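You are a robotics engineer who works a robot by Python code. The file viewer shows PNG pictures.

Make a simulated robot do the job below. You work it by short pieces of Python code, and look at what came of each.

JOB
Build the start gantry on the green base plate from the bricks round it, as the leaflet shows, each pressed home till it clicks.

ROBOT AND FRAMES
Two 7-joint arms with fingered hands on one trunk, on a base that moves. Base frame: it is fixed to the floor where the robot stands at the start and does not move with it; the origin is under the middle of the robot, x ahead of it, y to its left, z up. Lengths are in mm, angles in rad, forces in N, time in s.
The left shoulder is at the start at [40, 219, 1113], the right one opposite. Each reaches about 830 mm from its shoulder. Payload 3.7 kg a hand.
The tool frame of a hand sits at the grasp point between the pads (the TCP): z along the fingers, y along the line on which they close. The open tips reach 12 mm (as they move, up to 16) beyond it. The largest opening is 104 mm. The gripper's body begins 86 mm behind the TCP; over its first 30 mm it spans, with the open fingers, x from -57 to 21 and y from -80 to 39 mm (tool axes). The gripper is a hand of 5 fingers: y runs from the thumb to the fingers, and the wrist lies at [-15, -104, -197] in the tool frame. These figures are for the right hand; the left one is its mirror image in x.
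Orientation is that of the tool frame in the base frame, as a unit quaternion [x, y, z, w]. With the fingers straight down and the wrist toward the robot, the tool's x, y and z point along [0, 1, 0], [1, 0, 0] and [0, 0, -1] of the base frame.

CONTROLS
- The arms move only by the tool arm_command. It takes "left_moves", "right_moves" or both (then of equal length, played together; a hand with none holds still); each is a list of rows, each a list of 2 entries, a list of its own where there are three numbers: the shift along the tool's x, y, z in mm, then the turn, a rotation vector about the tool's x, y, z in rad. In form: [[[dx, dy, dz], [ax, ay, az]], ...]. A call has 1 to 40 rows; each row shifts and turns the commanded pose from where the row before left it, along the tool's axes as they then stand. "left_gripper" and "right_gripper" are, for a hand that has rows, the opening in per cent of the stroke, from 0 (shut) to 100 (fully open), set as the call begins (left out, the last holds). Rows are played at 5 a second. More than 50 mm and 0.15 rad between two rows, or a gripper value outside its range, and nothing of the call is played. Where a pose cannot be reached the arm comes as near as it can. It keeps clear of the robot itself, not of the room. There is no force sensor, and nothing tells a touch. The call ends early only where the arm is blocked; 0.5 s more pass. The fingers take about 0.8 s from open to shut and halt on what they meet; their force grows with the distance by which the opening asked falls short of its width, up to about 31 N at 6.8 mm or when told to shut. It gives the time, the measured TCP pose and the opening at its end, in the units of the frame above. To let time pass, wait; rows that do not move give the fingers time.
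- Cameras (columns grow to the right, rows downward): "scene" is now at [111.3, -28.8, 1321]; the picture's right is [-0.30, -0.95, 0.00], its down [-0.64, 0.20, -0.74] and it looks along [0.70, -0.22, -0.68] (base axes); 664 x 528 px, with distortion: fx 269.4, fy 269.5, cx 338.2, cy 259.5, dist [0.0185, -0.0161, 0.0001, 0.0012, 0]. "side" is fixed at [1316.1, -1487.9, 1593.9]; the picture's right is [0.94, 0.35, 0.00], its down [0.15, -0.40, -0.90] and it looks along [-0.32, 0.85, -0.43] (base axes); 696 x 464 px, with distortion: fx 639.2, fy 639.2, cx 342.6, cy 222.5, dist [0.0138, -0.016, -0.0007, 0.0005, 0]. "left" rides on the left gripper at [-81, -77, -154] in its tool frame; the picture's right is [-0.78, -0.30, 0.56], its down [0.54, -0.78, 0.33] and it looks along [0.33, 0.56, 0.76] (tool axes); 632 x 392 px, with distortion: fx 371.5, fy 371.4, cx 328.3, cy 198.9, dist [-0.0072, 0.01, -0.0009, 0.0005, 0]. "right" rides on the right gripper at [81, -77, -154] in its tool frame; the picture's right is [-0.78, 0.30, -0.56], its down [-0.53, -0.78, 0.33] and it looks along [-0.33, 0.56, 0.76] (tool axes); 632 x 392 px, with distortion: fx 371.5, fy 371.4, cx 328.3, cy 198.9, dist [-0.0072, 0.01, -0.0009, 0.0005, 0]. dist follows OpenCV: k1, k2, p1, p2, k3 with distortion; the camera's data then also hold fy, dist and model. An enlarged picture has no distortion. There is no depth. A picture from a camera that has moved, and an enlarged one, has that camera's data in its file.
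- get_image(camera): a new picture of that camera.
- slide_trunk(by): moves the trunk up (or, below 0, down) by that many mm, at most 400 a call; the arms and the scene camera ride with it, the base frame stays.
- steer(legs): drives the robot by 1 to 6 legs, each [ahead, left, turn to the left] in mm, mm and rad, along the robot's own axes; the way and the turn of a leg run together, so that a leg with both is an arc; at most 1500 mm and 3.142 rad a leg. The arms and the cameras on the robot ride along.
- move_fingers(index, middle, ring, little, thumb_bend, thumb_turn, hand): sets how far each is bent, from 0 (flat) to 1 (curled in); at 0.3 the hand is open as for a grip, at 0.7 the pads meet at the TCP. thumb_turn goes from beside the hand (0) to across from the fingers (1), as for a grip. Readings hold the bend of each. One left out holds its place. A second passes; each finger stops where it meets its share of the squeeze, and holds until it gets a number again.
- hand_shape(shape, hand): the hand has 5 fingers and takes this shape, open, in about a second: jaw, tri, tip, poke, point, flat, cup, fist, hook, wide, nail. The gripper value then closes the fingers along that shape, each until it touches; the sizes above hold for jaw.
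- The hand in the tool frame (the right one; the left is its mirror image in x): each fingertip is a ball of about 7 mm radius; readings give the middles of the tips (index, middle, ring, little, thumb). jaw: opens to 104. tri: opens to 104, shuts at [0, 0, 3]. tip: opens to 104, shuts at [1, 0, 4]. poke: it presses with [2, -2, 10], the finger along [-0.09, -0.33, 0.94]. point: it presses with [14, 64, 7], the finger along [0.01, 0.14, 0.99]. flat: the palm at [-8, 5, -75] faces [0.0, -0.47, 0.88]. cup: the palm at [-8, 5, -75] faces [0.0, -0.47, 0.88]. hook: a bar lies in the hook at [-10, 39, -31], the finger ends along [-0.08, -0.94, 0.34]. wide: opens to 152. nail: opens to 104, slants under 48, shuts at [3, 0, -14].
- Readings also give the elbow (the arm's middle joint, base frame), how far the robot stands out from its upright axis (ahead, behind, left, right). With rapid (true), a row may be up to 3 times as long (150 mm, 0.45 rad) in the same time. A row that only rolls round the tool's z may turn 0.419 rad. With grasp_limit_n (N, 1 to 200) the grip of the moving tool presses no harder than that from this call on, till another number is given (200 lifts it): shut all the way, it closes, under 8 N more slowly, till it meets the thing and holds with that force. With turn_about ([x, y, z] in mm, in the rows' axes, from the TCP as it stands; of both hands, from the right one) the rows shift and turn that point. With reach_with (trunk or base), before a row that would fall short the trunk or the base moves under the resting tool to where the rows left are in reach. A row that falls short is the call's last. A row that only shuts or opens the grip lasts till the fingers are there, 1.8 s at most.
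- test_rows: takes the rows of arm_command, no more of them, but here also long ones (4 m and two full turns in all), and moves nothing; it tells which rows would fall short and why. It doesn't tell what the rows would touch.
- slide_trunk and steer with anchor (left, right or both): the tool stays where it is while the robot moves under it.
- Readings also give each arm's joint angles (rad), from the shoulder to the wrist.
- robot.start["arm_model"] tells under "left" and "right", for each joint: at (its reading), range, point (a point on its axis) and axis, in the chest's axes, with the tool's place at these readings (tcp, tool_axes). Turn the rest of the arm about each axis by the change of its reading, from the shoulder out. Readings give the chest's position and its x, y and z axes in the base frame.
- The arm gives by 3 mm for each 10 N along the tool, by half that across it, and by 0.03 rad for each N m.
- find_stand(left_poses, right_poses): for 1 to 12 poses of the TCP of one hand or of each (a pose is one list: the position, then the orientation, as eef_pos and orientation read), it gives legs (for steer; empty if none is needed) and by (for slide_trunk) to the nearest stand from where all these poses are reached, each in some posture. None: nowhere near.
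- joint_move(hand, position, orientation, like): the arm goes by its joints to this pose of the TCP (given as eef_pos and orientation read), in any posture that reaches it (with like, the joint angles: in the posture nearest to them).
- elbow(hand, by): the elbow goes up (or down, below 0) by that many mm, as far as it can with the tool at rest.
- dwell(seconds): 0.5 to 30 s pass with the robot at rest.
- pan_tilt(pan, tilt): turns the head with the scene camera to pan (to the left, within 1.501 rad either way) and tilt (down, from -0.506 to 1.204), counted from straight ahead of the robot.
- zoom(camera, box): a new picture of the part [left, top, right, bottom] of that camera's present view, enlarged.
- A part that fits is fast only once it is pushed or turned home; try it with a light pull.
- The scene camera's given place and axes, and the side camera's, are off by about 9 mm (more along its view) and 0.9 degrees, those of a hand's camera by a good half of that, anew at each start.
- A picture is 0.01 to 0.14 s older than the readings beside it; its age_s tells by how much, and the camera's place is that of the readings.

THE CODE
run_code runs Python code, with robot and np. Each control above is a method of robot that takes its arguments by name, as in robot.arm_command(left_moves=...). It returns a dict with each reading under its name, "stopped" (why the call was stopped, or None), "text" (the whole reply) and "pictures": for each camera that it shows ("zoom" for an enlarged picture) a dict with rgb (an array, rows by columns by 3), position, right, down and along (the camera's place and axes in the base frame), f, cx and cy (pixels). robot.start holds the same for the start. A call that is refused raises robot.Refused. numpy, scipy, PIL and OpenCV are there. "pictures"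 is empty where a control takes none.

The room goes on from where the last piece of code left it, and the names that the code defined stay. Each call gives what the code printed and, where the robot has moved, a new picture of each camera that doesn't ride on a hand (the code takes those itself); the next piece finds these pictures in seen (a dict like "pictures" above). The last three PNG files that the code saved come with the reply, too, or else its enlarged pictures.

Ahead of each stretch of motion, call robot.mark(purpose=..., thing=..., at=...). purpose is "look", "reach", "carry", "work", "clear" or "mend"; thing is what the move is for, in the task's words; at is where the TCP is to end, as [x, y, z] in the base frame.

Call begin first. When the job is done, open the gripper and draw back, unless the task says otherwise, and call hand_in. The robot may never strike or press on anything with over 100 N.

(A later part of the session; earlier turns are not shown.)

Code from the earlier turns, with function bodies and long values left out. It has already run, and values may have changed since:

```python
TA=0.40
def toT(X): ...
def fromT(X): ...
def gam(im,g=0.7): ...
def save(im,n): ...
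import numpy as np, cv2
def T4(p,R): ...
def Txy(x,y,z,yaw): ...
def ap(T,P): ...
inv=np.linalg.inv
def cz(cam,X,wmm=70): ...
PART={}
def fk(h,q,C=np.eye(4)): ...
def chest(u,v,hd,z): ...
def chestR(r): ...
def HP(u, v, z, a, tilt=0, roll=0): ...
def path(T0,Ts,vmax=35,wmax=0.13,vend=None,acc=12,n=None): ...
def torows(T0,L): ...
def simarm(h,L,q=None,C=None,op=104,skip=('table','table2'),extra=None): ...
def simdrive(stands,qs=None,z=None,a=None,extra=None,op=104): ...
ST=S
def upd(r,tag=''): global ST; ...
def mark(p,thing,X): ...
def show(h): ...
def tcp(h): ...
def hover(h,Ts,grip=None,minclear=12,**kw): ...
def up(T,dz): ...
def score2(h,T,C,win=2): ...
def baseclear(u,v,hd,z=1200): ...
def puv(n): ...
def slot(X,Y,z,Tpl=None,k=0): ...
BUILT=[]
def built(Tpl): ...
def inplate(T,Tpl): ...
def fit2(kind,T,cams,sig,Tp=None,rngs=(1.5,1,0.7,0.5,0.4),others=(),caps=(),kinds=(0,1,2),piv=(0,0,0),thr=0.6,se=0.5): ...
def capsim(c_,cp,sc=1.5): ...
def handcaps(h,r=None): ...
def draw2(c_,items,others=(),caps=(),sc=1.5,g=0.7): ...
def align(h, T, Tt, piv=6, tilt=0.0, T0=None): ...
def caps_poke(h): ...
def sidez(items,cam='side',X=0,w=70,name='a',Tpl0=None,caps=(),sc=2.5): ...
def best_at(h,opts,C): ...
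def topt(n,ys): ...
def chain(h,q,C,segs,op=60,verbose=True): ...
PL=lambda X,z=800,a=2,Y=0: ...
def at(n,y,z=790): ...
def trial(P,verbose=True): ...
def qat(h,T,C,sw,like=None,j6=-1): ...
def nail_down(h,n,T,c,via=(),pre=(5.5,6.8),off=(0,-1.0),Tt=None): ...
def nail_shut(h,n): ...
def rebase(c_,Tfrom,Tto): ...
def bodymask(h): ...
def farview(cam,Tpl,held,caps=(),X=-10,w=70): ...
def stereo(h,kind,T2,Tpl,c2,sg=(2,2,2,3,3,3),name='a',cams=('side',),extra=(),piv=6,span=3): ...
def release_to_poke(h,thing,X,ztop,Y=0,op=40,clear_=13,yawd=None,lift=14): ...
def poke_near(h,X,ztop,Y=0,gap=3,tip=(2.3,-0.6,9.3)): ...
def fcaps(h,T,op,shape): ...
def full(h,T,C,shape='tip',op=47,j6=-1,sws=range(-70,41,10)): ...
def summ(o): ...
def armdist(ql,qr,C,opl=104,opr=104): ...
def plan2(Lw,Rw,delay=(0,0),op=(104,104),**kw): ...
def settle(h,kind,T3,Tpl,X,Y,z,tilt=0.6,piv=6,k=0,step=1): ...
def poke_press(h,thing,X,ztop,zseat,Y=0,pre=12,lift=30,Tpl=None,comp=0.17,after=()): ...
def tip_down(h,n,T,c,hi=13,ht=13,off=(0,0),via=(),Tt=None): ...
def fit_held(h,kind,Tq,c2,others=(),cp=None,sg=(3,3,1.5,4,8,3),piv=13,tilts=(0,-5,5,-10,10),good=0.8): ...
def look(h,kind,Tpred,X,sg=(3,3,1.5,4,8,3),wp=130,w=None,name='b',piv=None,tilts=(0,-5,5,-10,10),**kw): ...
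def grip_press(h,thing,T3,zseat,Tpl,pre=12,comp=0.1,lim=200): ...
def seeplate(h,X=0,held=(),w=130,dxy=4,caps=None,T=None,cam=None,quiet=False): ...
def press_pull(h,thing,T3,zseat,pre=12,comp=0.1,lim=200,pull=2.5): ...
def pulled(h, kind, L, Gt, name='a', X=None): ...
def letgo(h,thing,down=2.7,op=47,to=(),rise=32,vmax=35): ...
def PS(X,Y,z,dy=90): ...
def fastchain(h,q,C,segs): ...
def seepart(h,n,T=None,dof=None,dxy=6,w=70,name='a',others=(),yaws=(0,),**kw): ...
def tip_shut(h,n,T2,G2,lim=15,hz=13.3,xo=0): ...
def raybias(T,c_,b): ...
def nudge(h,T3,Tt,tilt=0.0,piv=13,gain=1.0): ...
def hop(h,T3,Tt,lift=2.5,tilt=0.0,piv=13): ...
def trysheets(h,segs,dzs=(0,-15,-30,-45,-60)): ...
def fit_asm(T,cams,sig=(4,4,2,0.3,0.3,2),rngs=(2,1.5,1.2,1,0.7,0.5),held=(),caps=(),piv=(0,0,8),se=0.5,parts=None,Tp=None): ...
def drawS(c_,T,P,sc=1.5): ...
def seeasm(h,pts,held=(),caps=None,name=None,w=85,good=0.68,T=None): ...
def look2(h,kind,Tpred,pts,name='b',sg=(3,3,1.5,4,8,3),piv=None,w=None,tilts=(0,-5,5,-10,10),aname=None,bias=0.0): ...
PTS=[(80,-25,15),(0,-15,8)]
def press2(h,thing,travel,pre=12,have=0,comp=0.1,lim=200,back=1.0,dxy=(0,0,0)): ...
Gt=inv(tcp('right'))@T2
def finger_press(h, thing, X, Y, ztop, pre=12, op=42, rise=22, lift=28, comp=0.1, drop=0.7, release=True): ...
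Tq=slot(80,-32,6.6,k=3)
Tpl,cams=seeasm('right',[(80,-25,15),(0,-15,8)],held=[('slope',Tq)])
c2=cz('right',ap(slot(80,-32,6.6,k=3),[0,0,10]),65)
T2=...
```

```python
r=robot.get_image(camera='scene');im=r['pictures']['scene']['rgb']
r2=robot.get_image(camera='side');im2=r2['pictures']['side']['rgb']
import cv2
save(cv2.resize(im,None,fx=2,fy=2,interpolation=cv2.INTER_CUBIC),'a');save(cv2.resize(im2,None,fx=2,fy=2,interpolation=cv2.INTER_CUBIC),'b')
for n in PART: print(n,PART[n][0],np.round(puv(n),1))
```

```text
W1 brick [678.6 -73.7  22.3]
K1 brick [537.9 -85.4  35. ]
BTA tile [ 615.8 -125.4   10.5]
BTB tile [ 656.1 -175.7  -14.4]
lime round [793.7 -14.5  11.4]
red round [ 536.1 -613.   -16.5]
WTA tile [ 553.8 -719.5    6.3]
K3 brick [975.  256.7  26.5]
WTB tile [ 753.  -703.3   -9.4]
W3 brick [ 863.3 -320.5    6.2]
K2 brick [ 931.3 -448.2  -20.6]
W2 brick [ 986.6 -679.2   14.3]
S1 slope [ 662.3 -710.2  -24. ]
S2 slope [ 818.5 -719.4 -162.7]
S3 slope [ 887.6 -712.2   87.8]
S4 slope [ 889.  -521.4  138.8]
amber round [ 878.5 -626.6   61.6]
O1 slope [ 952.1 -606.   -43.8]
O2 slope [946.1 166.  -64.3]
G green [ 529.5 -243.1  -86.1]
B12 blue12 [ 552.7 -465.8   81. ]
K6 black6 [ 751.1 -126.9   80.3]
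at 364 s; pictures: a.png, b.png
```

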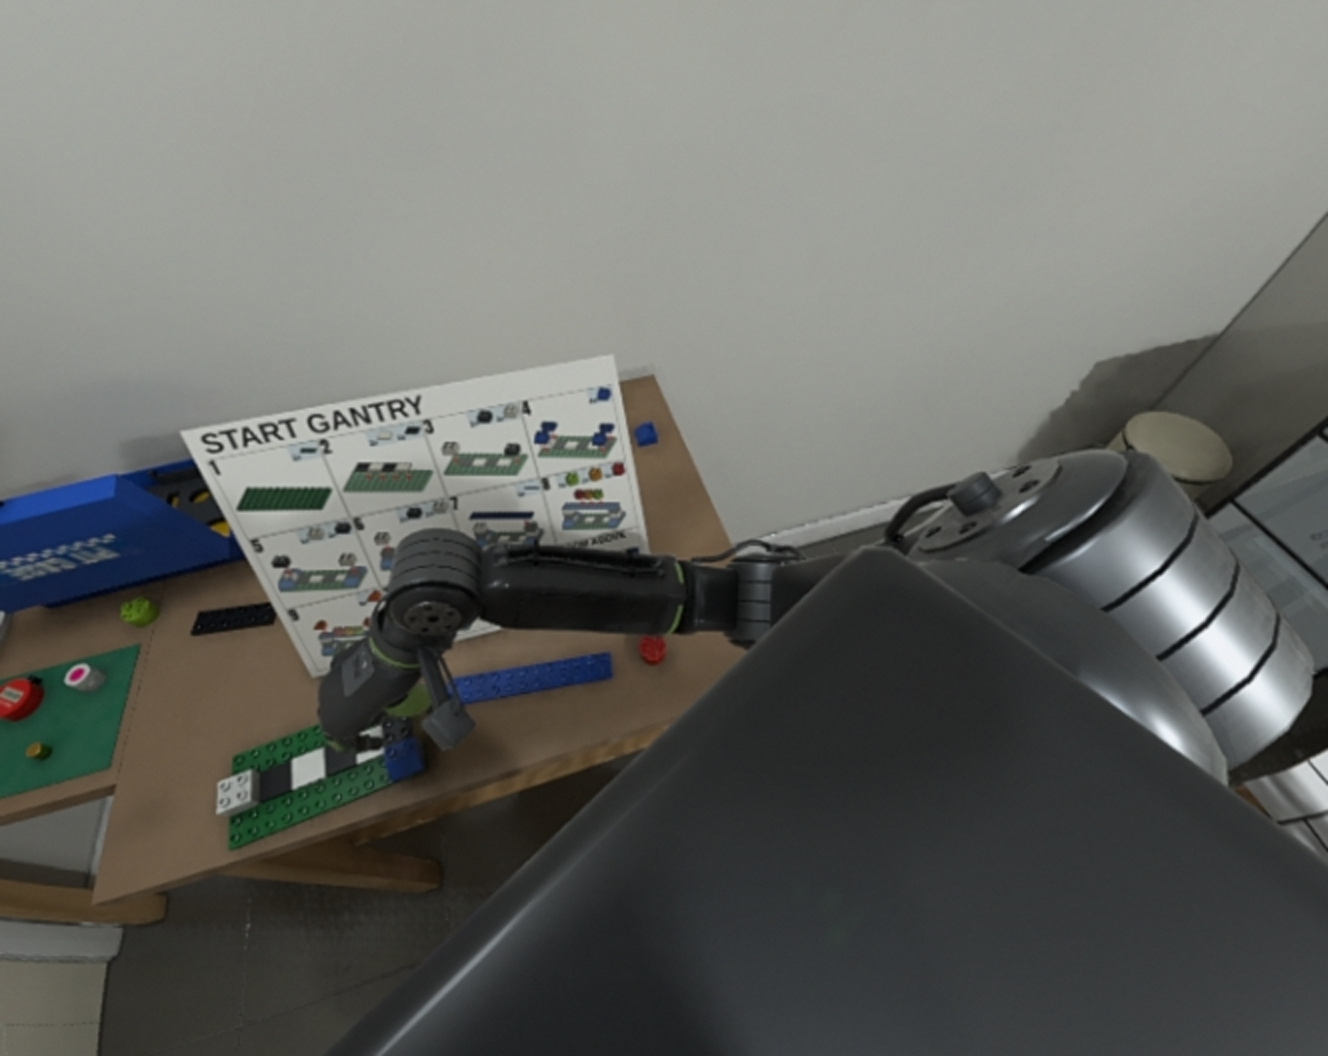

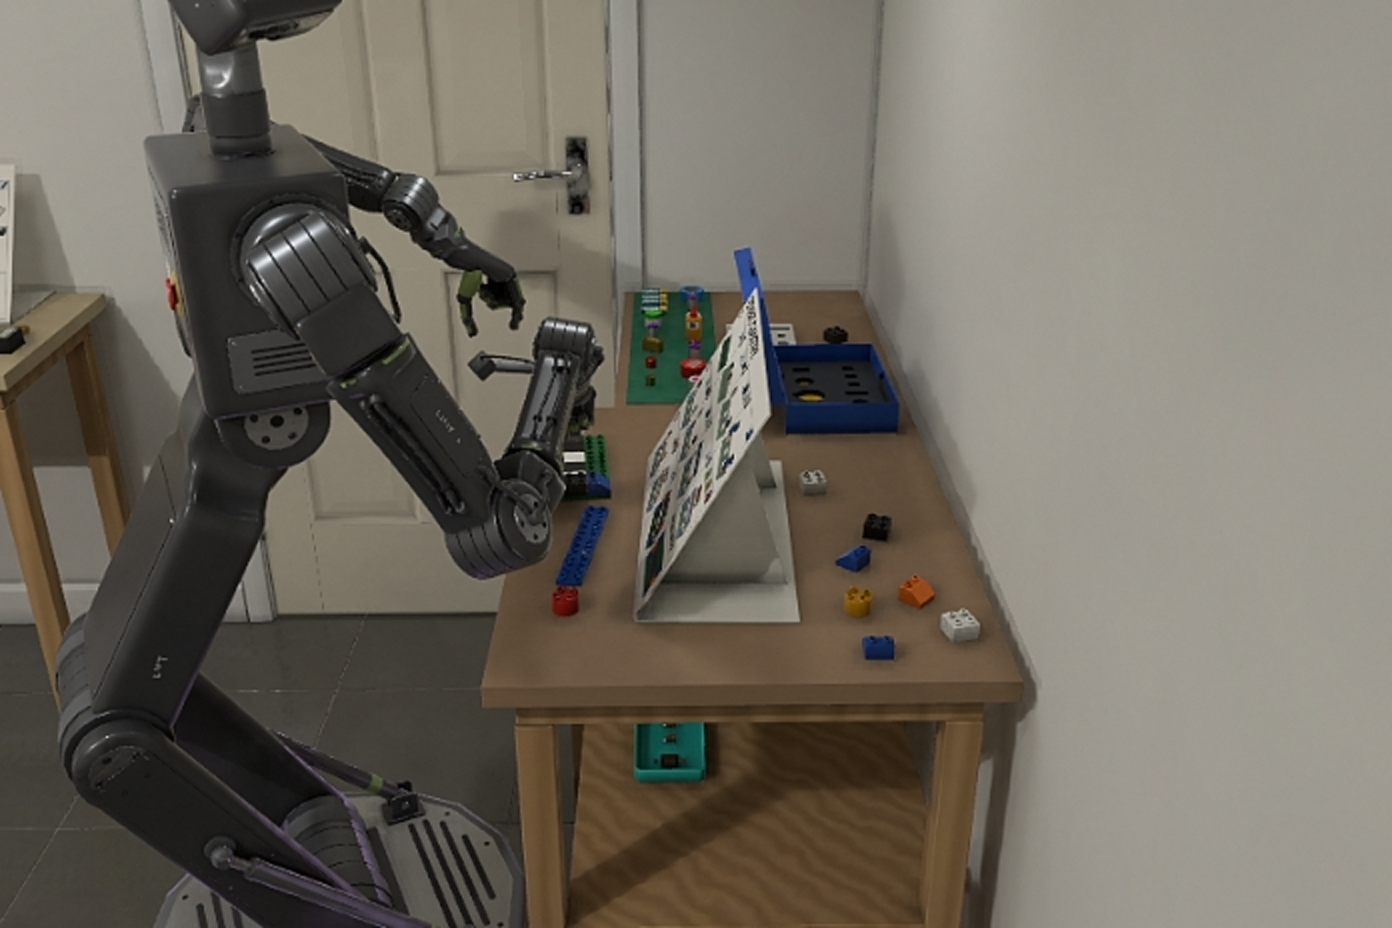

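```python
print(at('S3',-90,850).round(2)); 
segs=[('toS3',[HP(528,-660,850,90),HP(620,-790,855,70),HP(880,-790,850,10),at('S3',-90,835)]),('dn',[at('S3',-90,795)]),('up',[at('S3',-90,835)]),
      ('back',[HP(880,-790,850,10),HP(620,-790,855,70),HP(528,-660,860,90),HP(500,-400,860,94),HP(498,-165,845,94)]),('dn',[HP(498,-165,800,94)])]
trysheets('right',segs,dzs=(20,0,-15,-30,-45))
C=chestR(ST);q=np.array(ST['right_joint angles'])
chain('right',q,C,segs,op=47)
print(toT(ap(PART['G'][1],[-80,-32,0])))
for T in [at('S3',-90,795),HP(498,-163,800,94)]:
    print([(o[0],round(o[2],2),o[3],o[4]) for o in full('right',T,C)])
```

```text
[[  -0.35    0.94    0.   1094.9 ]
 [   0.94    0.35    0.   -310.33]
 [   0.      0.     -1.    850.  ]
 [   0.      0.      0.      1.  ]]
20 sw -50 [('toS3', 'J4', 0.17, 'j6', 0.26, 'sw', -25), ('dn', 'J6', 0.99, 'j6', 0.95, 'sw', -25), ('up', 'J6', 0.96, 'j6', 0.97, 'sw', -25), ('back', 'fail')]
0 sw -60 [('toS3', 'J4', 0.17, 'j6', 0.21, 'sw', -29), ('dn', 'J6', 0.97, 'j6', 0.96, 'sw', -29), ('up', 'J6', 0.94, 'j6', 0.99, 'sw', -29), ('back', 'fail')]
-15 sw -68 [('toS3', 'J4', 0.17, 'j6', 0.76, 'sw', -36), ('dn', 'J6', 0.93, 'j6', 1.0, 'sw', -36), ('up', 'J6', 0.9, 'j6', 1.03, 'sw', -36), ('back', 'fail')]
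-30 sw -90 [('toS3', 'J4', 0.17, 'j6', 1.22, 'sw', -76), ('dn', 'J2', 0.72, 'j6', 1.11, 'sw', -76), ('up', 'J2', 0.73, 'j6', 1.14, 'sw', -76), ('back', 'J2', 0.02, 'j6', 1.22, 'sw', -83), ('dn', 'J2', 0.02, 'j6', 1.1, 'sw', -84)]
-45 sw -90 [('toS3', 'J4', 0.17, 'j6', 1.22, 'sw', -76), ('dn', 'J2', 0.72, 'j6', 1.11, 'sw', -76), ('up', 'J2', 0.73, 'j6', 1.14, 'sw', -76), ('back', 'J2', 0.02, 'j6', 1.22, 'sw', -83), ('dn', 'J2', 0.02, 'j6', 1.1, 'sw', -84)]
toS3     25 [ 0.57  0.83 -0.59  1.35  0.53 -1.05  0.78] err 0.1 mg 0.17 sw -27 [(14, 'leaf', 'wr', 24), (64, 'supR', 'cam', 24)]
dn       3 [ 0.55  0.78 -0.61  1.25  0.49 -0.96  0.78] err 0.0 mg 0.98 sw -27 [(16, 'leaf', 'wr', 0), (48, 'supR', 'cam', 2)]
up       3 [ 0.57  0.83 -0.59  1.35  0.53 -1.05  0.78] err 0.0 mg 0.95 sw -27 [(14, 'leaf', 'wr', 2), (51, 'supR', 'cam', 0)]
back     30 [-1.13  2.55  0.65  1.94  2.84  0.56 -1.22] err 607.6 mg 0.02 sw 41 [(19, 'leaf', 'cam', 1), (73, 'supR', 'cam', 0)]
dn       13 [-1.13  2.55  0.69  1.95  2.84  0.64 -1.35] err 673.3 mg 0.02 sw 39 [(-12, 'leaf', 'fing', 0), (34, 'supL', 'fing', 3)]
[ 492.09 -165.44  779.74]
[(-70, np.float64(0.78), (20, 'leaf', 'wr'), (104, 'wall', 'fing')), (-60, np.float64(0.88), (20, 'leaf', 'wr'), (104, 'wall', 'fing')), (-50, np.float64(0.96), (20, 'leaf', 'wr'), (104, 'wall', 'fing')), (-40, np.float64(0.99), (21, 'leaf', 'wr'), (104, 'wall', 'fing')), (-30, np.float64(1.04), (22, 'leaf', 'wr'), (104, 'wall', 'fing')), (-20, np.float64(1.09), (23, 'leaf', 'wr'), (104, 'wall', 'fing')), (-10, np.float64(1.15), (25, 'leaf', 'wr'), (104, 'wall', 'fing')), (0, np.float64(1.21), (26, 'leaf', 'wr'), (104, 'wall', 'fing')), (10, np.float64(1.03), (28, 'leaf', 'wr'), (104, 'wall', 'fing')), (20, np.float64(0.74), (30, 'leaf', 'wr'), (104, 'wall', 'fing')),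 (30, np.float64(0.48), (33, 'leaf', 'wr'), (104, 'wall', 'fing')), (40, np.float64(0.24), (33, 'leaf', 'wr'), (104, 'wall', 'fing'))]
[(-60, np.float64(0.14), (72, 'table', 'palm'), (113, 'leaf', 'fing')), (-50, np.float64(0.18), (71, 'table', 'palm'), (113, 'leaf', 'fing')), (-40, np.float64(0.21), (71, 'table', 'palm'), (113, 'leaf', 'fing')), (-30, np.float64(0.22), (71, 'table', 'palm'), (113, 'leaf', 'fing')), (-20, np.float64(0.23), (71, 'table', 'palm'), (113, 'leaf', 'fing')), (-10, np.float64(0.22), (71, 'table', 'palm'), (113, 'leaf', 'fing')), (0, np.float64(0.2), (71, 'table', 'palm'), (113, 'leaf', 'fing')), (10, np.float64(0.17), (71, 'table', 'palm'), (113, 'leaf', 'fing')), (20, np.float64(0.13), (71, 'table', 'palm'), (113, 'leaf', 'fing'))]
at 364 s; pictures: none, as the robot has not moved
```

```python
print(np.array(ST['right_fingertips']).round(1))
Tf=HP(492,-165,800,94);Tb=HP(556,-161,800,94)
for st in [(198,-540,24),(190,-450,24),(180,-380,24),(170,-300,24),(160,-200,24),(170,-400,40),(150,-300,40),(150,-400,55),(150,-300,10)]:
    C=chest(st[0],st[1],np.radians(st[2]),1225)
    o=[score2('right',T,C) for T in (Tf,Tb)]
    print(st,baseclear(*st),[(round(float(s[0]),2),s[1][0].round(2).tolist(),round(s[1][1]),round(s[1][3])) if s[1] else None for s in o])
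for dz in (10,0):
  for v in (-712,-730,-750):
    T=HP(887.6,v,828,-2);C=chestR(ST);print(v,[(o[0],o[3]) for o in full('right',T,C,sws=(-40,-30,-20))])
```

```text
[[  0.   29.7   5. ]
 [ -7.9  -4.3 -48.2]
 [-25.3  -6.5 -54.3]
 [-36.5  -8.3 -61.8]
 [ -0.2 -29.5   2.8]]
(198, -540, 24) 63 [(0.79, [1.02, -0.16, -1.59, 1.07, 1.0, -0.73, 0.09], -20, 545), (0.7, [1.08, -0.18, -1.59, 0.83, 1.31, -0.67, -0.23], -15, 574)]
(190, -450, 24) 118 [(1.81, [0.97, 0.15, -1.57, 1.49, 0.85, -0.8, 0.22], -20, 476), (1.71, [0.94, 0.14, -1.41, 1.3, 1.02, -0.82, -0.11], -25, 509)]
(180, -380, 24) 156 [(1.94, [0.77, 0.35, -1.36, 1.72, 0.78, -0.93, 0.07], -30, 429), (1.71, [0.74, 0.32, -1.17, 1.54, 0.93, -0.96, -0.22], -35, 467)]
(170, -300, 24) 132 [(2.0, [0.61, 0.58, -1.22, 1.91, 0.8, -0.95, -0.05], -30, 384), (1.71, [0.59, 0.52, -1.02, 1.73, 0.96, -1.01, -0.33], -35, 426)]
(160, -200, 24) 95 [(1.46, [0.12, 0.68, -0.65, 2.08, 0.89, -1.11, -0.46], -40, 345), (1.71, [0.3, 0.7, -0.69, 1.88, 1.06, -1.08, -0.57], -35, 392)]
(170, -400, 40) 162 [(1.5, [0.48, 0.51, -0.99, 1.86, 0.64, -1.04, 0.07], -40, 398), (1.5, [0.51, 0.51, -0.86, 1.7, 0.81, -1.03, -0.16], -40, 433)]
(150, -300, 40) 148 [(1.49, [0.12, 0.68, -0.63, 2.06, 0.73, -1.06, -0.17], -40, 348), (1.71, [0.74, 0.96, -1.32, 1.89, 0.97, -0.66, 0.02], -5, 389)]
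(150, -400, 55) 175 [(1.5, [0.14, 0.67, -0.59, 2.01, 0.61, -1.05, 0.05], -40, 361), (1.5, [0.16, 0.67, -0.44, 1.86, 0.79, -1.05, -0.18], -40, 396)]
(150, -300, 10) 144 [(2.47, [0.98, 0.35, -1.6, 1.67, 1.08, -0.77, -0.14], -15, 440), (1.71, [0.78, 0.26, -1.19, 1.43, 1.12, -1.0, -0.54], -35, 487)]
-712 [(-40, (13, 'leaf', 'wr')), (-30, (14, 'leaf', 'wr')), (-20, (16, 'leaf', 'wr'))]
-730 [(-40, (30, 'leaf', 'wr')), (-30, (30, 'leaf', 'cam')), (-20, (30, 'leaf', 'cam'))]
-750 [(-40, (31, 'leaf', 'cam')), (-30, (31, 'leaf', 'cam')), (-20, (31, 'leaf', 'cam'))]
-712 [(-40, (13, 'leaf', 'wr')), (-30, (14, 'leaf', 'wr')), (-20, (16, 'leaf', 'wr'))]
-730 [(-40, (30, 'leaf', 'wr')), (-30, (30, 'leaf', 'cam')), (-20, (30, 'leaf', 'cam'))]
-750 [(-40, (31, 'leaf', 'cam')), (-30, (31, 'leaf', 'cam')), (-20, (31, 'leaf', 'cam'))]
at 364 s; pictures: none, as the robot has not moved
```

```python
C=chestR(ST);q=np.array(ST['right_joint angles'])
for W in ([HP(575,-540,865,100),HP(600,-740,865,95),HP(700,-790,860,60),HP(870,-785,845,8),HP(887.6,-738,830,-2)],
          [HP(585,-540,870,105),HP(610,-740,870,105),HP(720,-790,860,70),HP(870,-785,845,12),HP(887.6,-738,830,-2)]):
    segs=[('toS3',W),('dn',[at('S3',-90,795)])]
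    trysheets('right',segs,dzs=(0,-10,-15,-20));chain('right',q,C,segs,op=47)
    Ls=path(tcp('right'),W,vmax=45,wmax=0.14);print(len(Ls),simarm('right',Ls,op=47))
```

```text
0 sw -60 [('toS3', 'J4', 0.4, 'j6', 0.56, 'sw', -30), ('dn', 'J6', 0.99, 'j6', 0.98, 'sw', -33)]
-10 sw -64 [('toS3', 'J4', 0.4, 'j6', 0.88, 'sw', -41), ('dn', 'J6', 0.93, 'j6', 1.03, 'sw', -43)]
-15 sw -68 [('toS3', 'J4', 0.4, 'j6', 1.02, 'sw', -49), ('dn', 'J6', 0.9, 'j6', 1.06, 'sw', -51)]
-20 sw -72 [('toS3', 'J4', 0.4, 'j6', 1.11, 'sw', -57), ('dn', 'J6', 0.87, 'j6', 1.08, 'sw', -59)]
toS3     26 [ 0.49  0.83 -0.46  1.34  0.53 -1.04  0.68] err 0.1 mg 0.4 sw -31 [(23, 'leaf', 'cam', 24), (78, 'supR', 'palm', 7)]
dn       3 [ 0.51  0.73 -0.5   1.25  0.44 -0.99  0.71] err 0.0 mg 0.98 sw -33 [(22, 'leaf', 'wr', 2), (48, 'supR', 'cam', 2)]
25 {'q': array([ 0.5 ,  0.83, -0.47,  1.34,  0.53, -1.03,  0.68]), 'err': np.float64(0.1), 'margin': np.float64(0.4), 'sw': -30, 'worst': [(24, 'leaf', 'cam', 22), (77, 'supR', 'palm', 6), (79, 'legBR', 'fing', 24)]}
0 sw -60 [('toS3', 'J4', 0.46, 'j6', 0.8, 'sw', -32), ('dn', 'J6', 0.98, 'j6', 0.99, 'sw', -34)]
-10 sw -64 [('toS3', 'J4', 0.46, 'j6', 0.93, 'sw', -41), ('dn', 'J6', 0.93, 'j6', 1.03, 'sw', -43)]
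-15 sw -68 [('toS3', 'J4', 0.46, 'j6', 1.03, 'sw', -49), ('dn', 'J6', 0.9, 'j6', 1.06, 'sw', -51)]
-20 sw -72 [('toS3', 'J4', 0.46, 'j6', 1.1, 'sw', -57), ('dn', 'J6', 0.87, 'j6', 1.08, 'sw', -59)]
toS3     28 [ 0.48  0.81 -0.43  1.34  0.51 -1.05  0.66] err 0.1 mg 0.46 sw -32 [(22, 'leaf', 'cam', 25), (68, 'supR', 'palm', 7)]
dn       3 [ 0.5   0.72 -0.47  1.25  0.43 -0.99  0.7 ] err 0.0 mg 0.97 sw -35 [(22, 'leaf', 'wr', 2), (48, 'supR', 'cam', 2)]
26 {'q': array([ 0.49,  0.82, -0.44,  1.34,  0.52, -1.04,  0.67]), 'err': np.float64(0.1), 'margin': np.float64(0.46), 'sw': -32, 'worst': [(22, 'leaf', 'cam', 23), (69, 'supR', 'palm', 6), (79, 'legBR', 'fing', 25)]}
at 364 s; pictures: none, as the robot has not moved
```

```python
h='right'
mark('reach','blue slope brick',at('S3',-90,793)[:3,3])
W=[HP(585,-540,870,105),HP(610,-740,870,105),HP(720,-792,860,70),HP(870,-788,845,12),HP(887.6,-742,830,-2)]
hover(h,W,grip=45,vmax=45,wmax=0.14)
T,c,G=seepart(h,'S3',name='a')
s=cz('scene',fromT3([790,-680,1020]) if 'fromT3' in globals() else np.r_[fromT([790,-680]),1020],300);save(gam(s['rgb'],0.7),'b')
```

```text
sim 26 {'q': array([ 0.48,  0.82, -0.44,  1.34,  0.53, -1.04,  0.66]), 'err': np.float64(0.1), 'margin': np.float64(0.46), 'sw': -31, 'worst': [(24, 'leaf', 'cam', 23), (69, 'supR', 'palm', 6), (76, 'legBR', 'fing', 25)]}
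right tcp [ 889.97 -742.59  828.3 ] ypr [-2.3   0.2   0.28] w 44.5 elbow [ 515.15 -880.08 1025.4 ] q [ 0.45  0.77 -0.34  1.34  0.49 -1.07  0.61] chest [ 197.85 -541.49   23.67] 1225.0 t 369.5
S3 right [ 887.55 -713.44  779.44] yaw 87.71 [(243, 262, 0.051)] tips in part [-29.48 -32.9   43.47 -29.7   29.09  45.67]
at 370 s; pictures: scene, side, a.png, b.png
```

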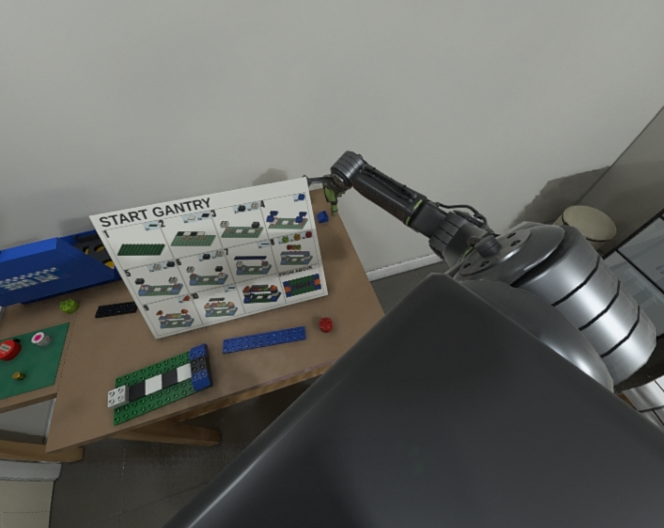

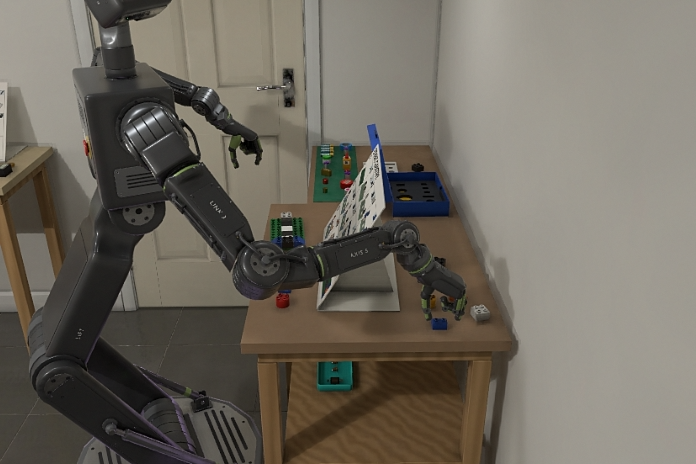

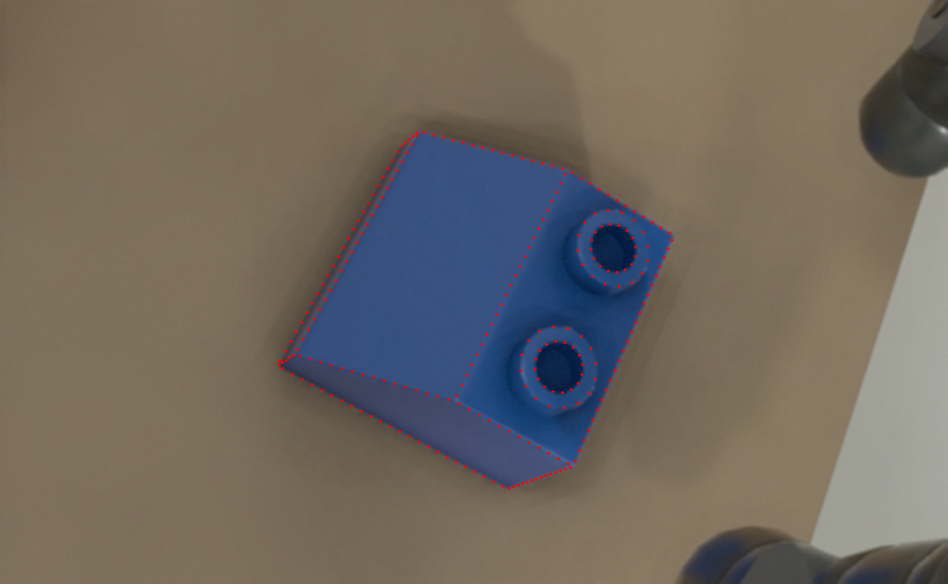

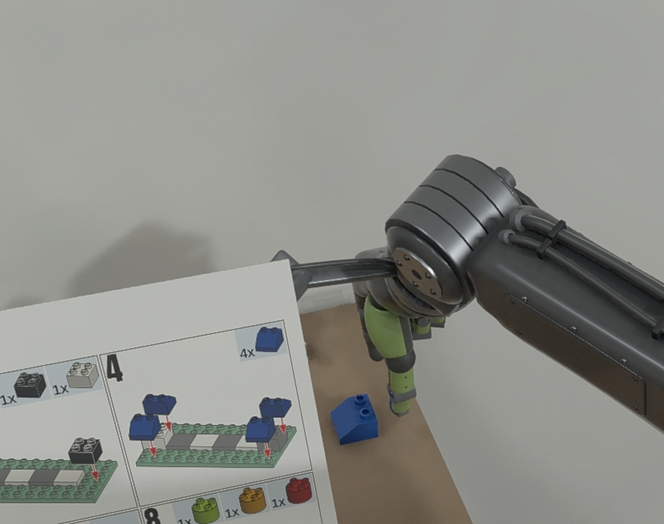

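```python
T2,c2,G2=tip_down(h,'S3',T,c,hi=13,ht=13,off=(-2,0))
```

```text
6 {'q': array([ 0.46,  0.69, -0.38,  1.27,  0.38, -1.  ,  0.66]), 'err': np.float64(0.1), 'margin': np.float64(0.94), 'sw': -39, 'worst': [(18, 'leaf', 'wr', 2), (48, 'supR', 'cam', 5), (50, 'legBR', 'fing', 5)]}
right tcp [ 887.84 -717.59  795.1 ] ypr [-2.14 -1.25 -0.39] w 44.5 elbow [ 513.85 -856.95 1008.3 ] q [ 0.45  0.69 -0.38  1.29  0.37 -1.    0.66] chest [ 197.89 -541.4    23.67] 1225.0 t 371.1
S3 right [ 887.   -713.65  779.6 ] yaw 87.73 [(211, 251, 0.046)] tips in part [ -2.53 -31.25  13.13  -2.69  30.79  13.69]
at 371 s; pictures: scene, side, a.png
```

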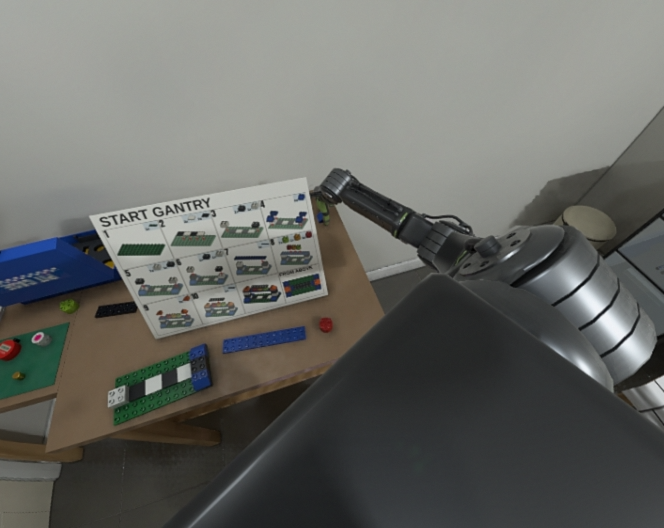

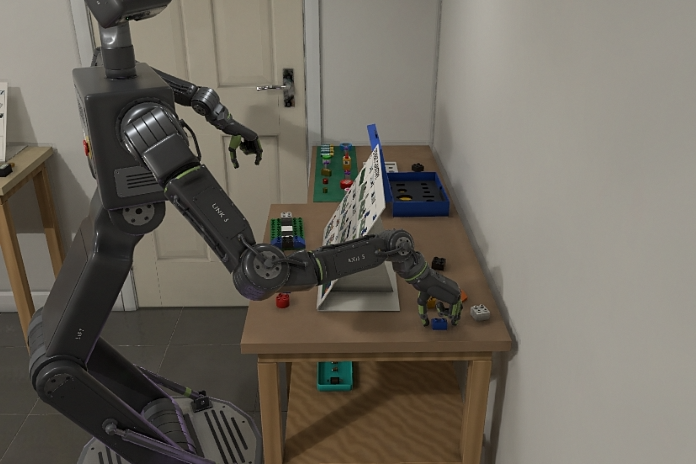

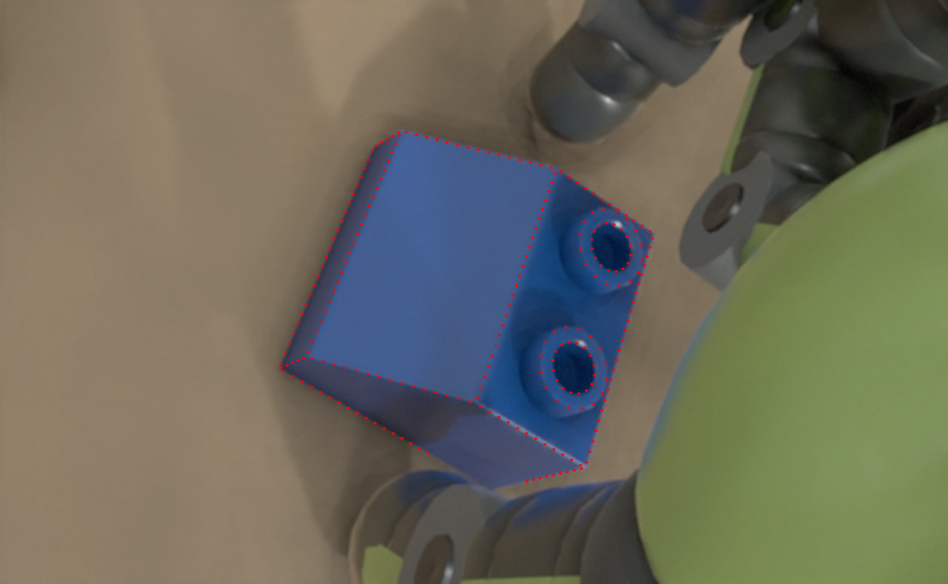

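```python
T3,c3,Gp=tip_shut(h,'S3',T2,G2,lim=15,hz=13.3,xo=-2)
C=chestR(ST);q=np.array(ST['right_joint angles'])
T0=tcp(h)
for end in (HP(570,-720,875,100),HP(560,-760,875,96)):
    W=[up(T0,14),HP(887,-745,830,-2),HP(870,-788,848,12),HP(720,-792,865,70),HP(610,-760,875,96),end]
    trysheets(h,[('out',W)],dzs=(0,-15,-30))
    qe=chain(h,q,C,[('out',W)],op=35)
    for st in [(175,-330,24),(170,-280,20),(160,-300,15)]:
        print(st,simdrive([st],qs={'right':qe,'left':np.array(ST['left_joint angles'])},op=47))
        C2=chest(st[0],st[1],np.radians(st[2]),1225);print(toT(fk(h,qe,C2)[0][:3,3]))
        chain(h,qe,C2,[('in',[HP(500,-300,865,94),HP(492,-165,835,94)]),('dn',[HP(492,-165,800,94)])],op=35)
```

```text
corr [ 0.61  0.23 -0.11] w 26.1
S3 right [ 888.12 -713.47  779.67] yaw 88.24 [(158, 197, 0.039)] tips in part [ -2.58 -18.19  13.7   -2.56  21.44  14.31]
0 sw -38 [('out', 'J4', 0.4, 'j6', 0.86, 'sw', 2)]
-15 sw -46 [('out', 'J4', 0.4, 'j6', 0.95, 'sw', -10)]
-30 sw -56 [('out', 'J4', 0.4, 'j6', 1.07, 'sw', -22)]
out      19 [-0.69  1.26  0.3   2.11  1.73 -1.   -1.13] err 0.1 mg 0.4 sw 1 [(19, 'leaf', 'wr', 0), (49, 'supR', 'cam', 0)]
(175, -330, 24) ([[64.63109361974887, 202.61596576281366, 0.005757340066302019]], [(50, 'leaf', 'r_fing', 0.17), (62, 'legFR', 'base', 0.0), (83, 'table', 'r_fing', 1.0), (100, 'supR', 'r_palm', 0.54), (146, 'legFL', 'base', 1.0)])
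[ 548.7  -506.09  875.31]
in       12 [ 0.39  0.33 -0.85  1.93  0.7  -1.29 -0.25] err 0.1 mg 0.22 sw -55 [(76, 'leaf', 'fing', 0), (89, 'legFL', 'fing', 11)]
dn       3 [ 0.35  0.33 -0.87  1.85  0.68 -1.19 -0.3 ] err 0.0 mg 0.6 sw -55 [(62, 'legFL', 'fing', 2), (116, 'leaf', 'fing', 2)]
(170, -280, 20) ([[71.48817627803354, 253.06370910551843, -0.0640558300134712]], [(53, 'leaf', 'r_fing', 0.12), (62, 'legFR', 'base', 0.0), (83, 'table', 'r_fing', 1.0), (109, 'supR', 'r_palm', 0.46), (124, 'legFL', 'base', 1.0)])
[ 530.5  -481.73  875.31]
in       11 [ 0.37  0.42 -0.83  1.99  0.79 -1.28 -0.32] err 0.1 mg 0.25 sw -52 [(89, 'legFL', 'fing', 10), (90, 'leaf', 'fing', 0)]
dn       3 [ 0.33  0.42 -0.85  1.91  0.77 -1.19 -0.38] err 0.0 mg 0.54 sw -52 [(62, 'legFL', 'fing', 2), (116, 'leaf', 'fing', 2)]
(160, -300, 15) ([[44.355813102699955, 240.56577202838275, -0.1513222926131877]], [(57, 'leaf', 'r_fing', 0.08), (62, 'legFR', 'base', 0.0), (83, 'table', 'r_fing', 1.0), (129, 'supR', 'r_fing', 0.38), (137, 'legFL', 'base', 1.0)])
[ 501.55 -532.38  875.31]
in       12 [ 0.47  0.29 -0.9   1.85  0.81 -1.28 -0.37] err 0.1 mg 0.31 sw -54 [(89, 'legFL', 'fing', 11), (109, 'leaf', 'fing', 0)]
dn       3 [ 0.43  0.29 -0.92  1.77  0.79 -1.2  -0.43] err 0.0 mg 0.69 sw -54 [(62, 'legFL', 'fing', 2), (116, 'leaf', 'fing', 2)]
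0 sw -38 [('out', 'J1', 0.27, 'j6', 0.86, 'sw', -3)]
-15 sw -46 [('out', 'J1', 0.39, 'j6', 0.95, 'sw', -11)]
-30 sw -56 [('out', 'J4', 0.4, 'j6', 1.07, 'sw', -21)]
out      19 [-0.88  1.09  0.55  2.11  1.72 -1.12 -1.19] err 0.1 mg 0.28 sw -3 [(19, 'leaf', 'wr', 0), (49, 'supR', 'cam', 0)]
(175, -330, 24) ([[64.63109361974887, 202.61596576281366, 0.005757340066302019]], [(61, 'leaf', 'r_fing', 0.38), (62, 'legFR', 'base', 0.0), (83, 'table', 'r_fing', 1.0), (113, 'supR', 'r_palm', 0.75), (146, 'legFL', 'base', 1.0)])
[ 538.93 -546.15  875.26]
in       13 [ 0.39  0.33 -0.84  1.93  0.7  -1.29 -0.25] err 0.1 mg 0.21 sw -56 [(80, 'leaf', 'fing', 0), (89, 'legFL', 'fing', 12)]
dn       3 [ 0.35  0.33 -0.86  1.85  0.68 -1.19 -0.3 ] err 0.0 mg 0.6 sw -56 [(62, 'legFL', 'fing', 2), (116, 'leaf', 'fing', 2)]
(170, -280, 20) ([[71.48817627803354, 253.06370910551843, -0.0640558300134712]], [(62, 'legFR', 'base', 0.0), (67, 'leaf', 'r_fing', 0.33), (83, 'table', 'r_fing', 1.0), (124, 'legFL', 'base', 1.0), (126, 'supR', 'r_palm', 0.62)])
[ 517.96 -521.01  875.26]
in       12 [ 0.36  0.41 -0.82  1.99  0.78 -1.29 -0.33] err 0.1 mg 0.24 sw -53 [(89, 'legFL', 'fing', 11), (97, 'leaf', 'fing', 0)]
dn       3 [ 0.32  0.41 -0.84  1.91  0.76 -1.19 -0.39] err 0.0 mg 0.54 sw -53 [(62, 'legFL', 'fing', 2), (116, 'leaf', 'fing', 2)]
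(160, -300, 15) ([[44.355813102699955, 240.56577202838275, -0.1513222926131877]], [(62, 'legFR', 'base', 0.0), (79, 'leaf', 'r_fing', 0.29), (83, 'table', 'r_fing', 1.0), (137, 'legFL', 'base', 1.0), (147, 'shelf', 'base', 0.0)])
[ 485.63 -570.42  875.26]
in       13 [ 0.46  0.29 -0.89  1.85  0.8  -1.29 -0.38] err 0.1 mg 0.29 sw -55 [(89, 'legFL', 'fing', 12), (115, 'leaf', 'fing', 4)]
dn       3 [ 0.42  0.29 -0.91  1.77  0.78 -1.2  -0.44] err 0.0 mg 0.69 sw -55 [(62, 'legFL', 'fing', 2), (116, 'leaf', 'fing', 2)]
at 373 s; pictures: scene, side, a.png
```

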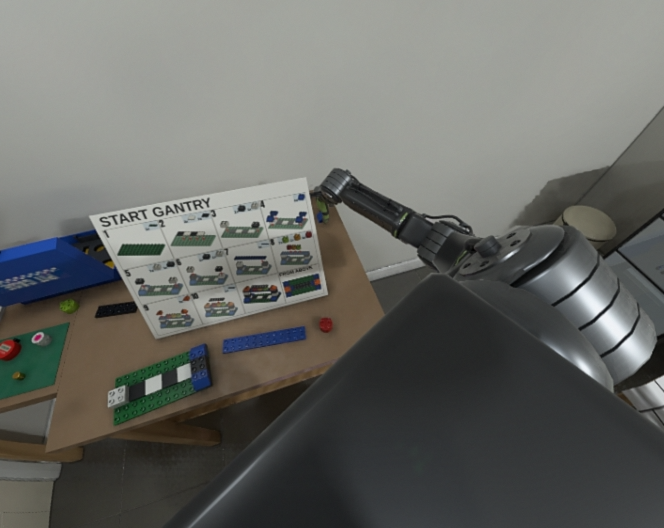

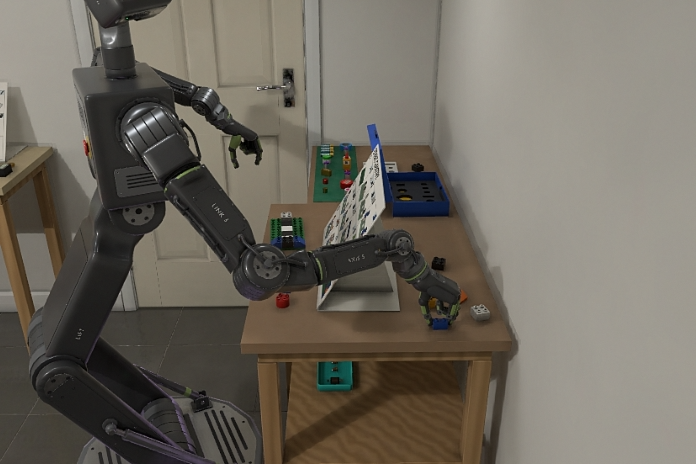

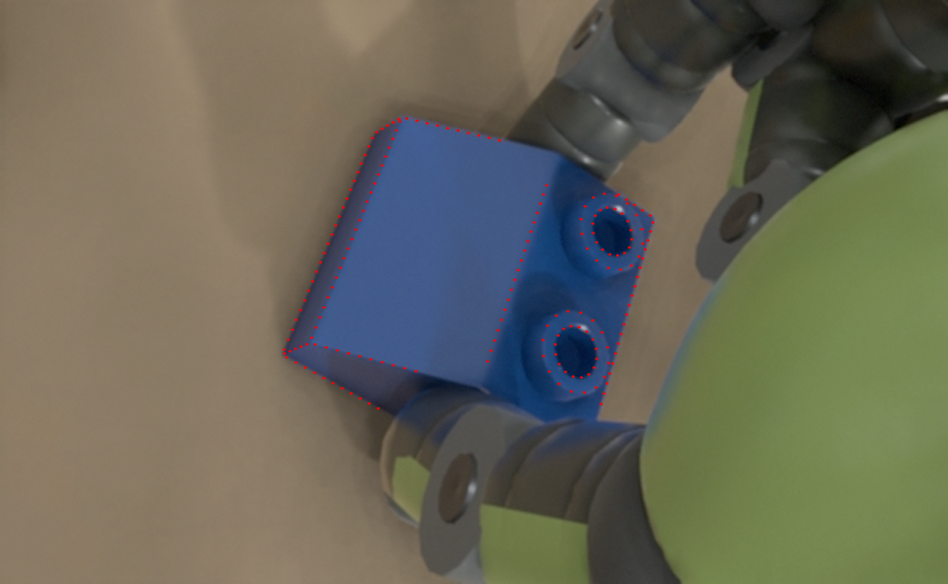

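```python
Gs=inv(tcp(h))@T3
mark('carry','blue slope brick',HP(492,-165,801,94)[:3,3])
T0=tcp(h)
W=[up(T0,14),HP(887,-745,830,-2),HP(870,-788,848,12),HP(720,-792,865,70),HP(615,-760,875,96),HP(590,-720,875,100)]
hover(h,W,vmax=40,wmax=0.13)
qe=np.array(ST['right_joint angles'])
for st in [(160,-300,15),(145,-300,14),(140,-260,14)]:
    print(st,simdrive([st],op=47))
    C2=chest(st[0],st[1],np.radians(st[2]),1225);print(toT(fk(h,qe,C2)[0][:3,3]))
    print(fastchain(h,qe,C2,[('in',[HP(520,-400,870,96),HP(500,-260,860,94),HP(492,-165,835,94)]),('dn',[HP(492,-165,800,94)])])[0])
```

```text
sim 19 {'q': array([-0.57,  1.31,  0.18,  2.05,  1.79, -0.99, -1.16]), 'err': np.float64(0.1), 'margin': np.float64(0.47), 'sw': 3, 'worst': [(19, 'leaf', 'wr', 0), (50, 'supR', 'cam', 0), (57, 'legBR', 'fing', 0)]}
right tcp [ 589.66 -720.28  873.9 ] ypr [99.85 -0.25  0.05] w 26.4 elbow [  418.57 -1020.67  1140.7 ] q [-0.56  1.28  0.19  2.05  1.77 -1.02 -1.15] chest [ 197.87 -542.48   23.67] 1224.8 t 377.5
(160, -300, 15) ([[44.59111688145707, 241.5690950195535, -0.15132228610838733]], [(43, 'leaf', 'r_fing', 0.12), (62, 'legFR', 'base', 0.0), (84, 'table', 'r_fing', 1.0), (112, 'supR', 'r_fing', 0.38), (137, 'legFL', 'base', 1.0)])
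[ 519.69 -534.11  876.66]
[('in', 'J4', 0.39, 'j6', 0.98, 'sw', -54), ('dn', 'J4', 0.69, 'j6', 1.2, 'sw', -54)]
(145, -300, 14) ([[28.277610136970527, 246.85380180020954, -0.1687755786283306]], [(45, 'leaf', 'r_fing', 0.08), (62, 'legFR', 'base', 0.0), (84, 'table', 'r_fing', 1.0), (120, 'supR', 'r_fing', 0.29), (147, 'shelf', 'base', 0.0)])
[ 500.55 -540.36  876.66]
[('in', 'J4', 0.45, 'j6', 0.99, 'sw', -53), ('dn', 'J2', 0.68, 'j6', 1.19, 'sw', -53)]
(140, -260, 14) ([[36.4688682451502, 286.3729890515009, -0.1687755786283306]], [(44, 'leaf', 'r_fing', 0.08), (62, 'legFR', 'base', 0.0), (84, 'table', 'r_fing', 1.0), (117, 'supR', 'r_fing', 0.33), (141, 'legFL', 'base', 1.0)])
[ 495.55 -500.36  876.66]
[('in', 'J4', 0.45, 'j6', 0.99, 'sw', -50), ('dn', 'J4', 0.67, 'j6', 1.19, 'sw', -50)]
at 378 s; pictures: scene, side
```

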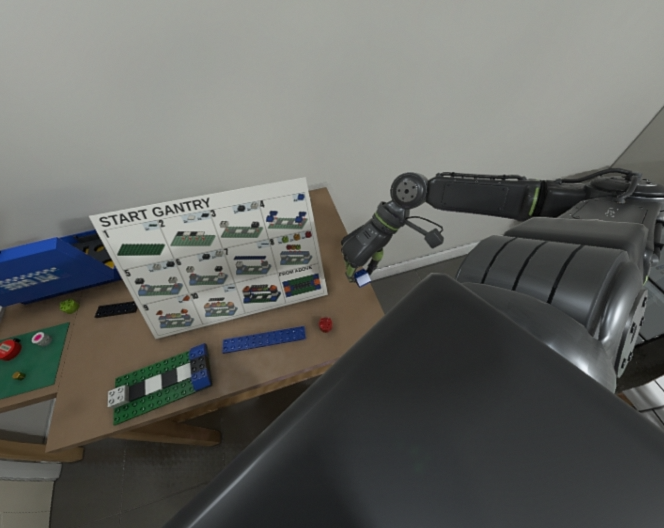

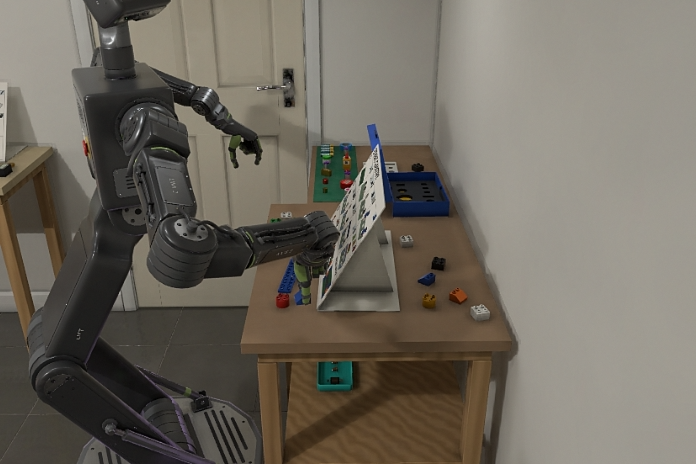

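```python
legs,w=simdrive([(145,-300,14)],op=47)
upd(robot.steer(legs=[[float(x) for x in l] for l in legs]),'steer');show(h);show('left')
Tt=slot(-80,-32,6.4+16,k=3);Th=Tt@inv(Gs);print(toT(Th[:3,3]),np.degrees(np.arctan2(Th[1,1],Th[0,1])-TA))
C=chestR(ST);print(fastchain(h,np.array(ST['right_joint angles']),C,[('in',[HP(510,-400,870,96),HP(495,-230,850,94),Th])])[0])
```

```text
right tcp [ 499.33 -532.81  874.9 ] ypr [90.51 -0.11 -0.02] w 26.4 elbow [ 279.47 -798.35 1140.1 ] q [-0.56  1.28  0.19  2.05  1.77 -1.02 -1.15] chest [ 140.31 -293.94   14.3 ] 1225.4 t 379.9
left tcp [426.39 149.78 932.6 ] ypr [14.36 -0.26 -0.26] w 47.8 elbow [  59.56  239.73 1221.9 ] q [ 0.79  1.59 -1.17  2.24  0.79 -0.81  0.98] chest [ 140.31 -293.94   14.3 ] 1225.4 t 379.9
[ 494.9  -166.18  819.47] 93.47887903167403
[('in', 'J4', 0.43, 'j6', 0.98, 'sw', -53)]
at 380 s; pictures: scene, side
```

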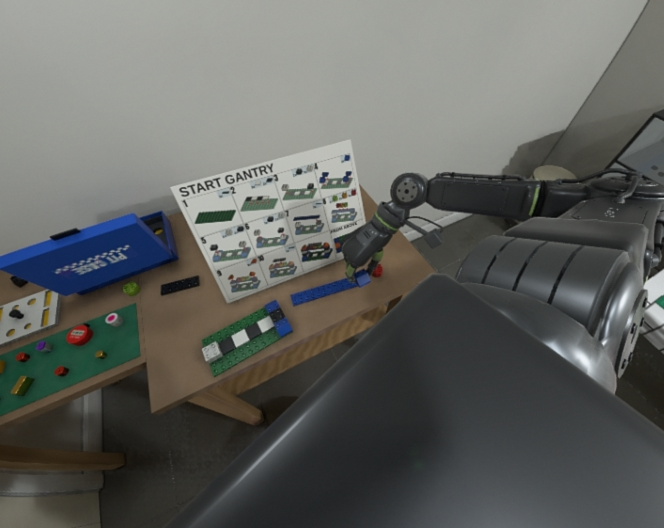

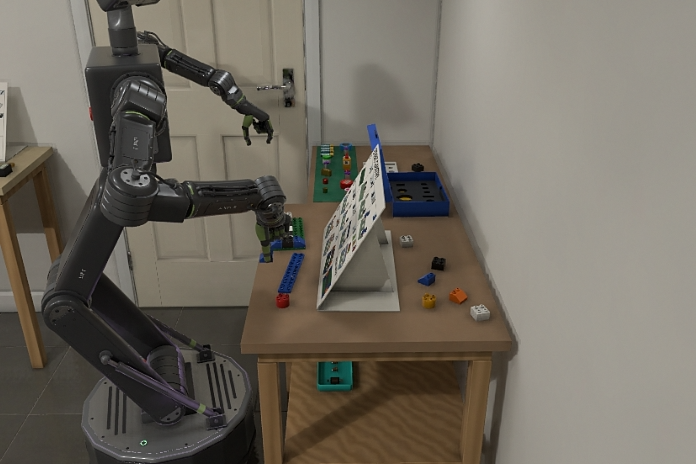

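```python
Tt=slot(-80,-36,6.4+13,k=3);Th=Tt@inv(Gs)
hover(h,[HP(505,-400,868,95),HP(492,-230,850,94),up(Th,16),Th],vmax=42,acc=10)
T2,Tpl,c2=look2(h,'slope',tcp(h)@Gs,[(-80,-15,15),(0,-15,8)],aname='a',bias=0.4)
```

```text
sim 13 {'q': array([ 0.46,  0.3 , -0.88,  1.77,  0.84, -1.21, -0.47]), 'err': np.float64(0.1), 'margin': np.float64(0.41), 'sw': -53, 'worst': [(68, 'legFL', 'fing', 12), (109, 'leaf', 'fing', 1), (151, 'clutter', 'fing', 11)]}
right tcp [ 491.71 -166.42  813.6 ] ypr [93.44 -1.45 -0.34] w 26.2 elbow [ 390.56 -538.93  953.4 ] q [ 0.44  0.3  -0.87  1.78  0.83 -1.22 -0.47] chest [ 141.62 -293.41   14.3 ] 1225.2 t 383.7
asm right [ 530.83 -242.39  779.96] yaw -86.16 tilt [-0.02  0.04] [(151, 202, 0.071), (247, 382, 0.113)] sd [0.09 0.14 0.26 0.12]
slope [(169, 198, 0.049)] in plate [-79.91 -38.54  18.54  -0.94   0.12  -0.75] tips in plate [-98.3 -35.9  32.1 -58.3 -36.4  32.4]
at 384 s; pictures: scene, side, a.png, b.png
```

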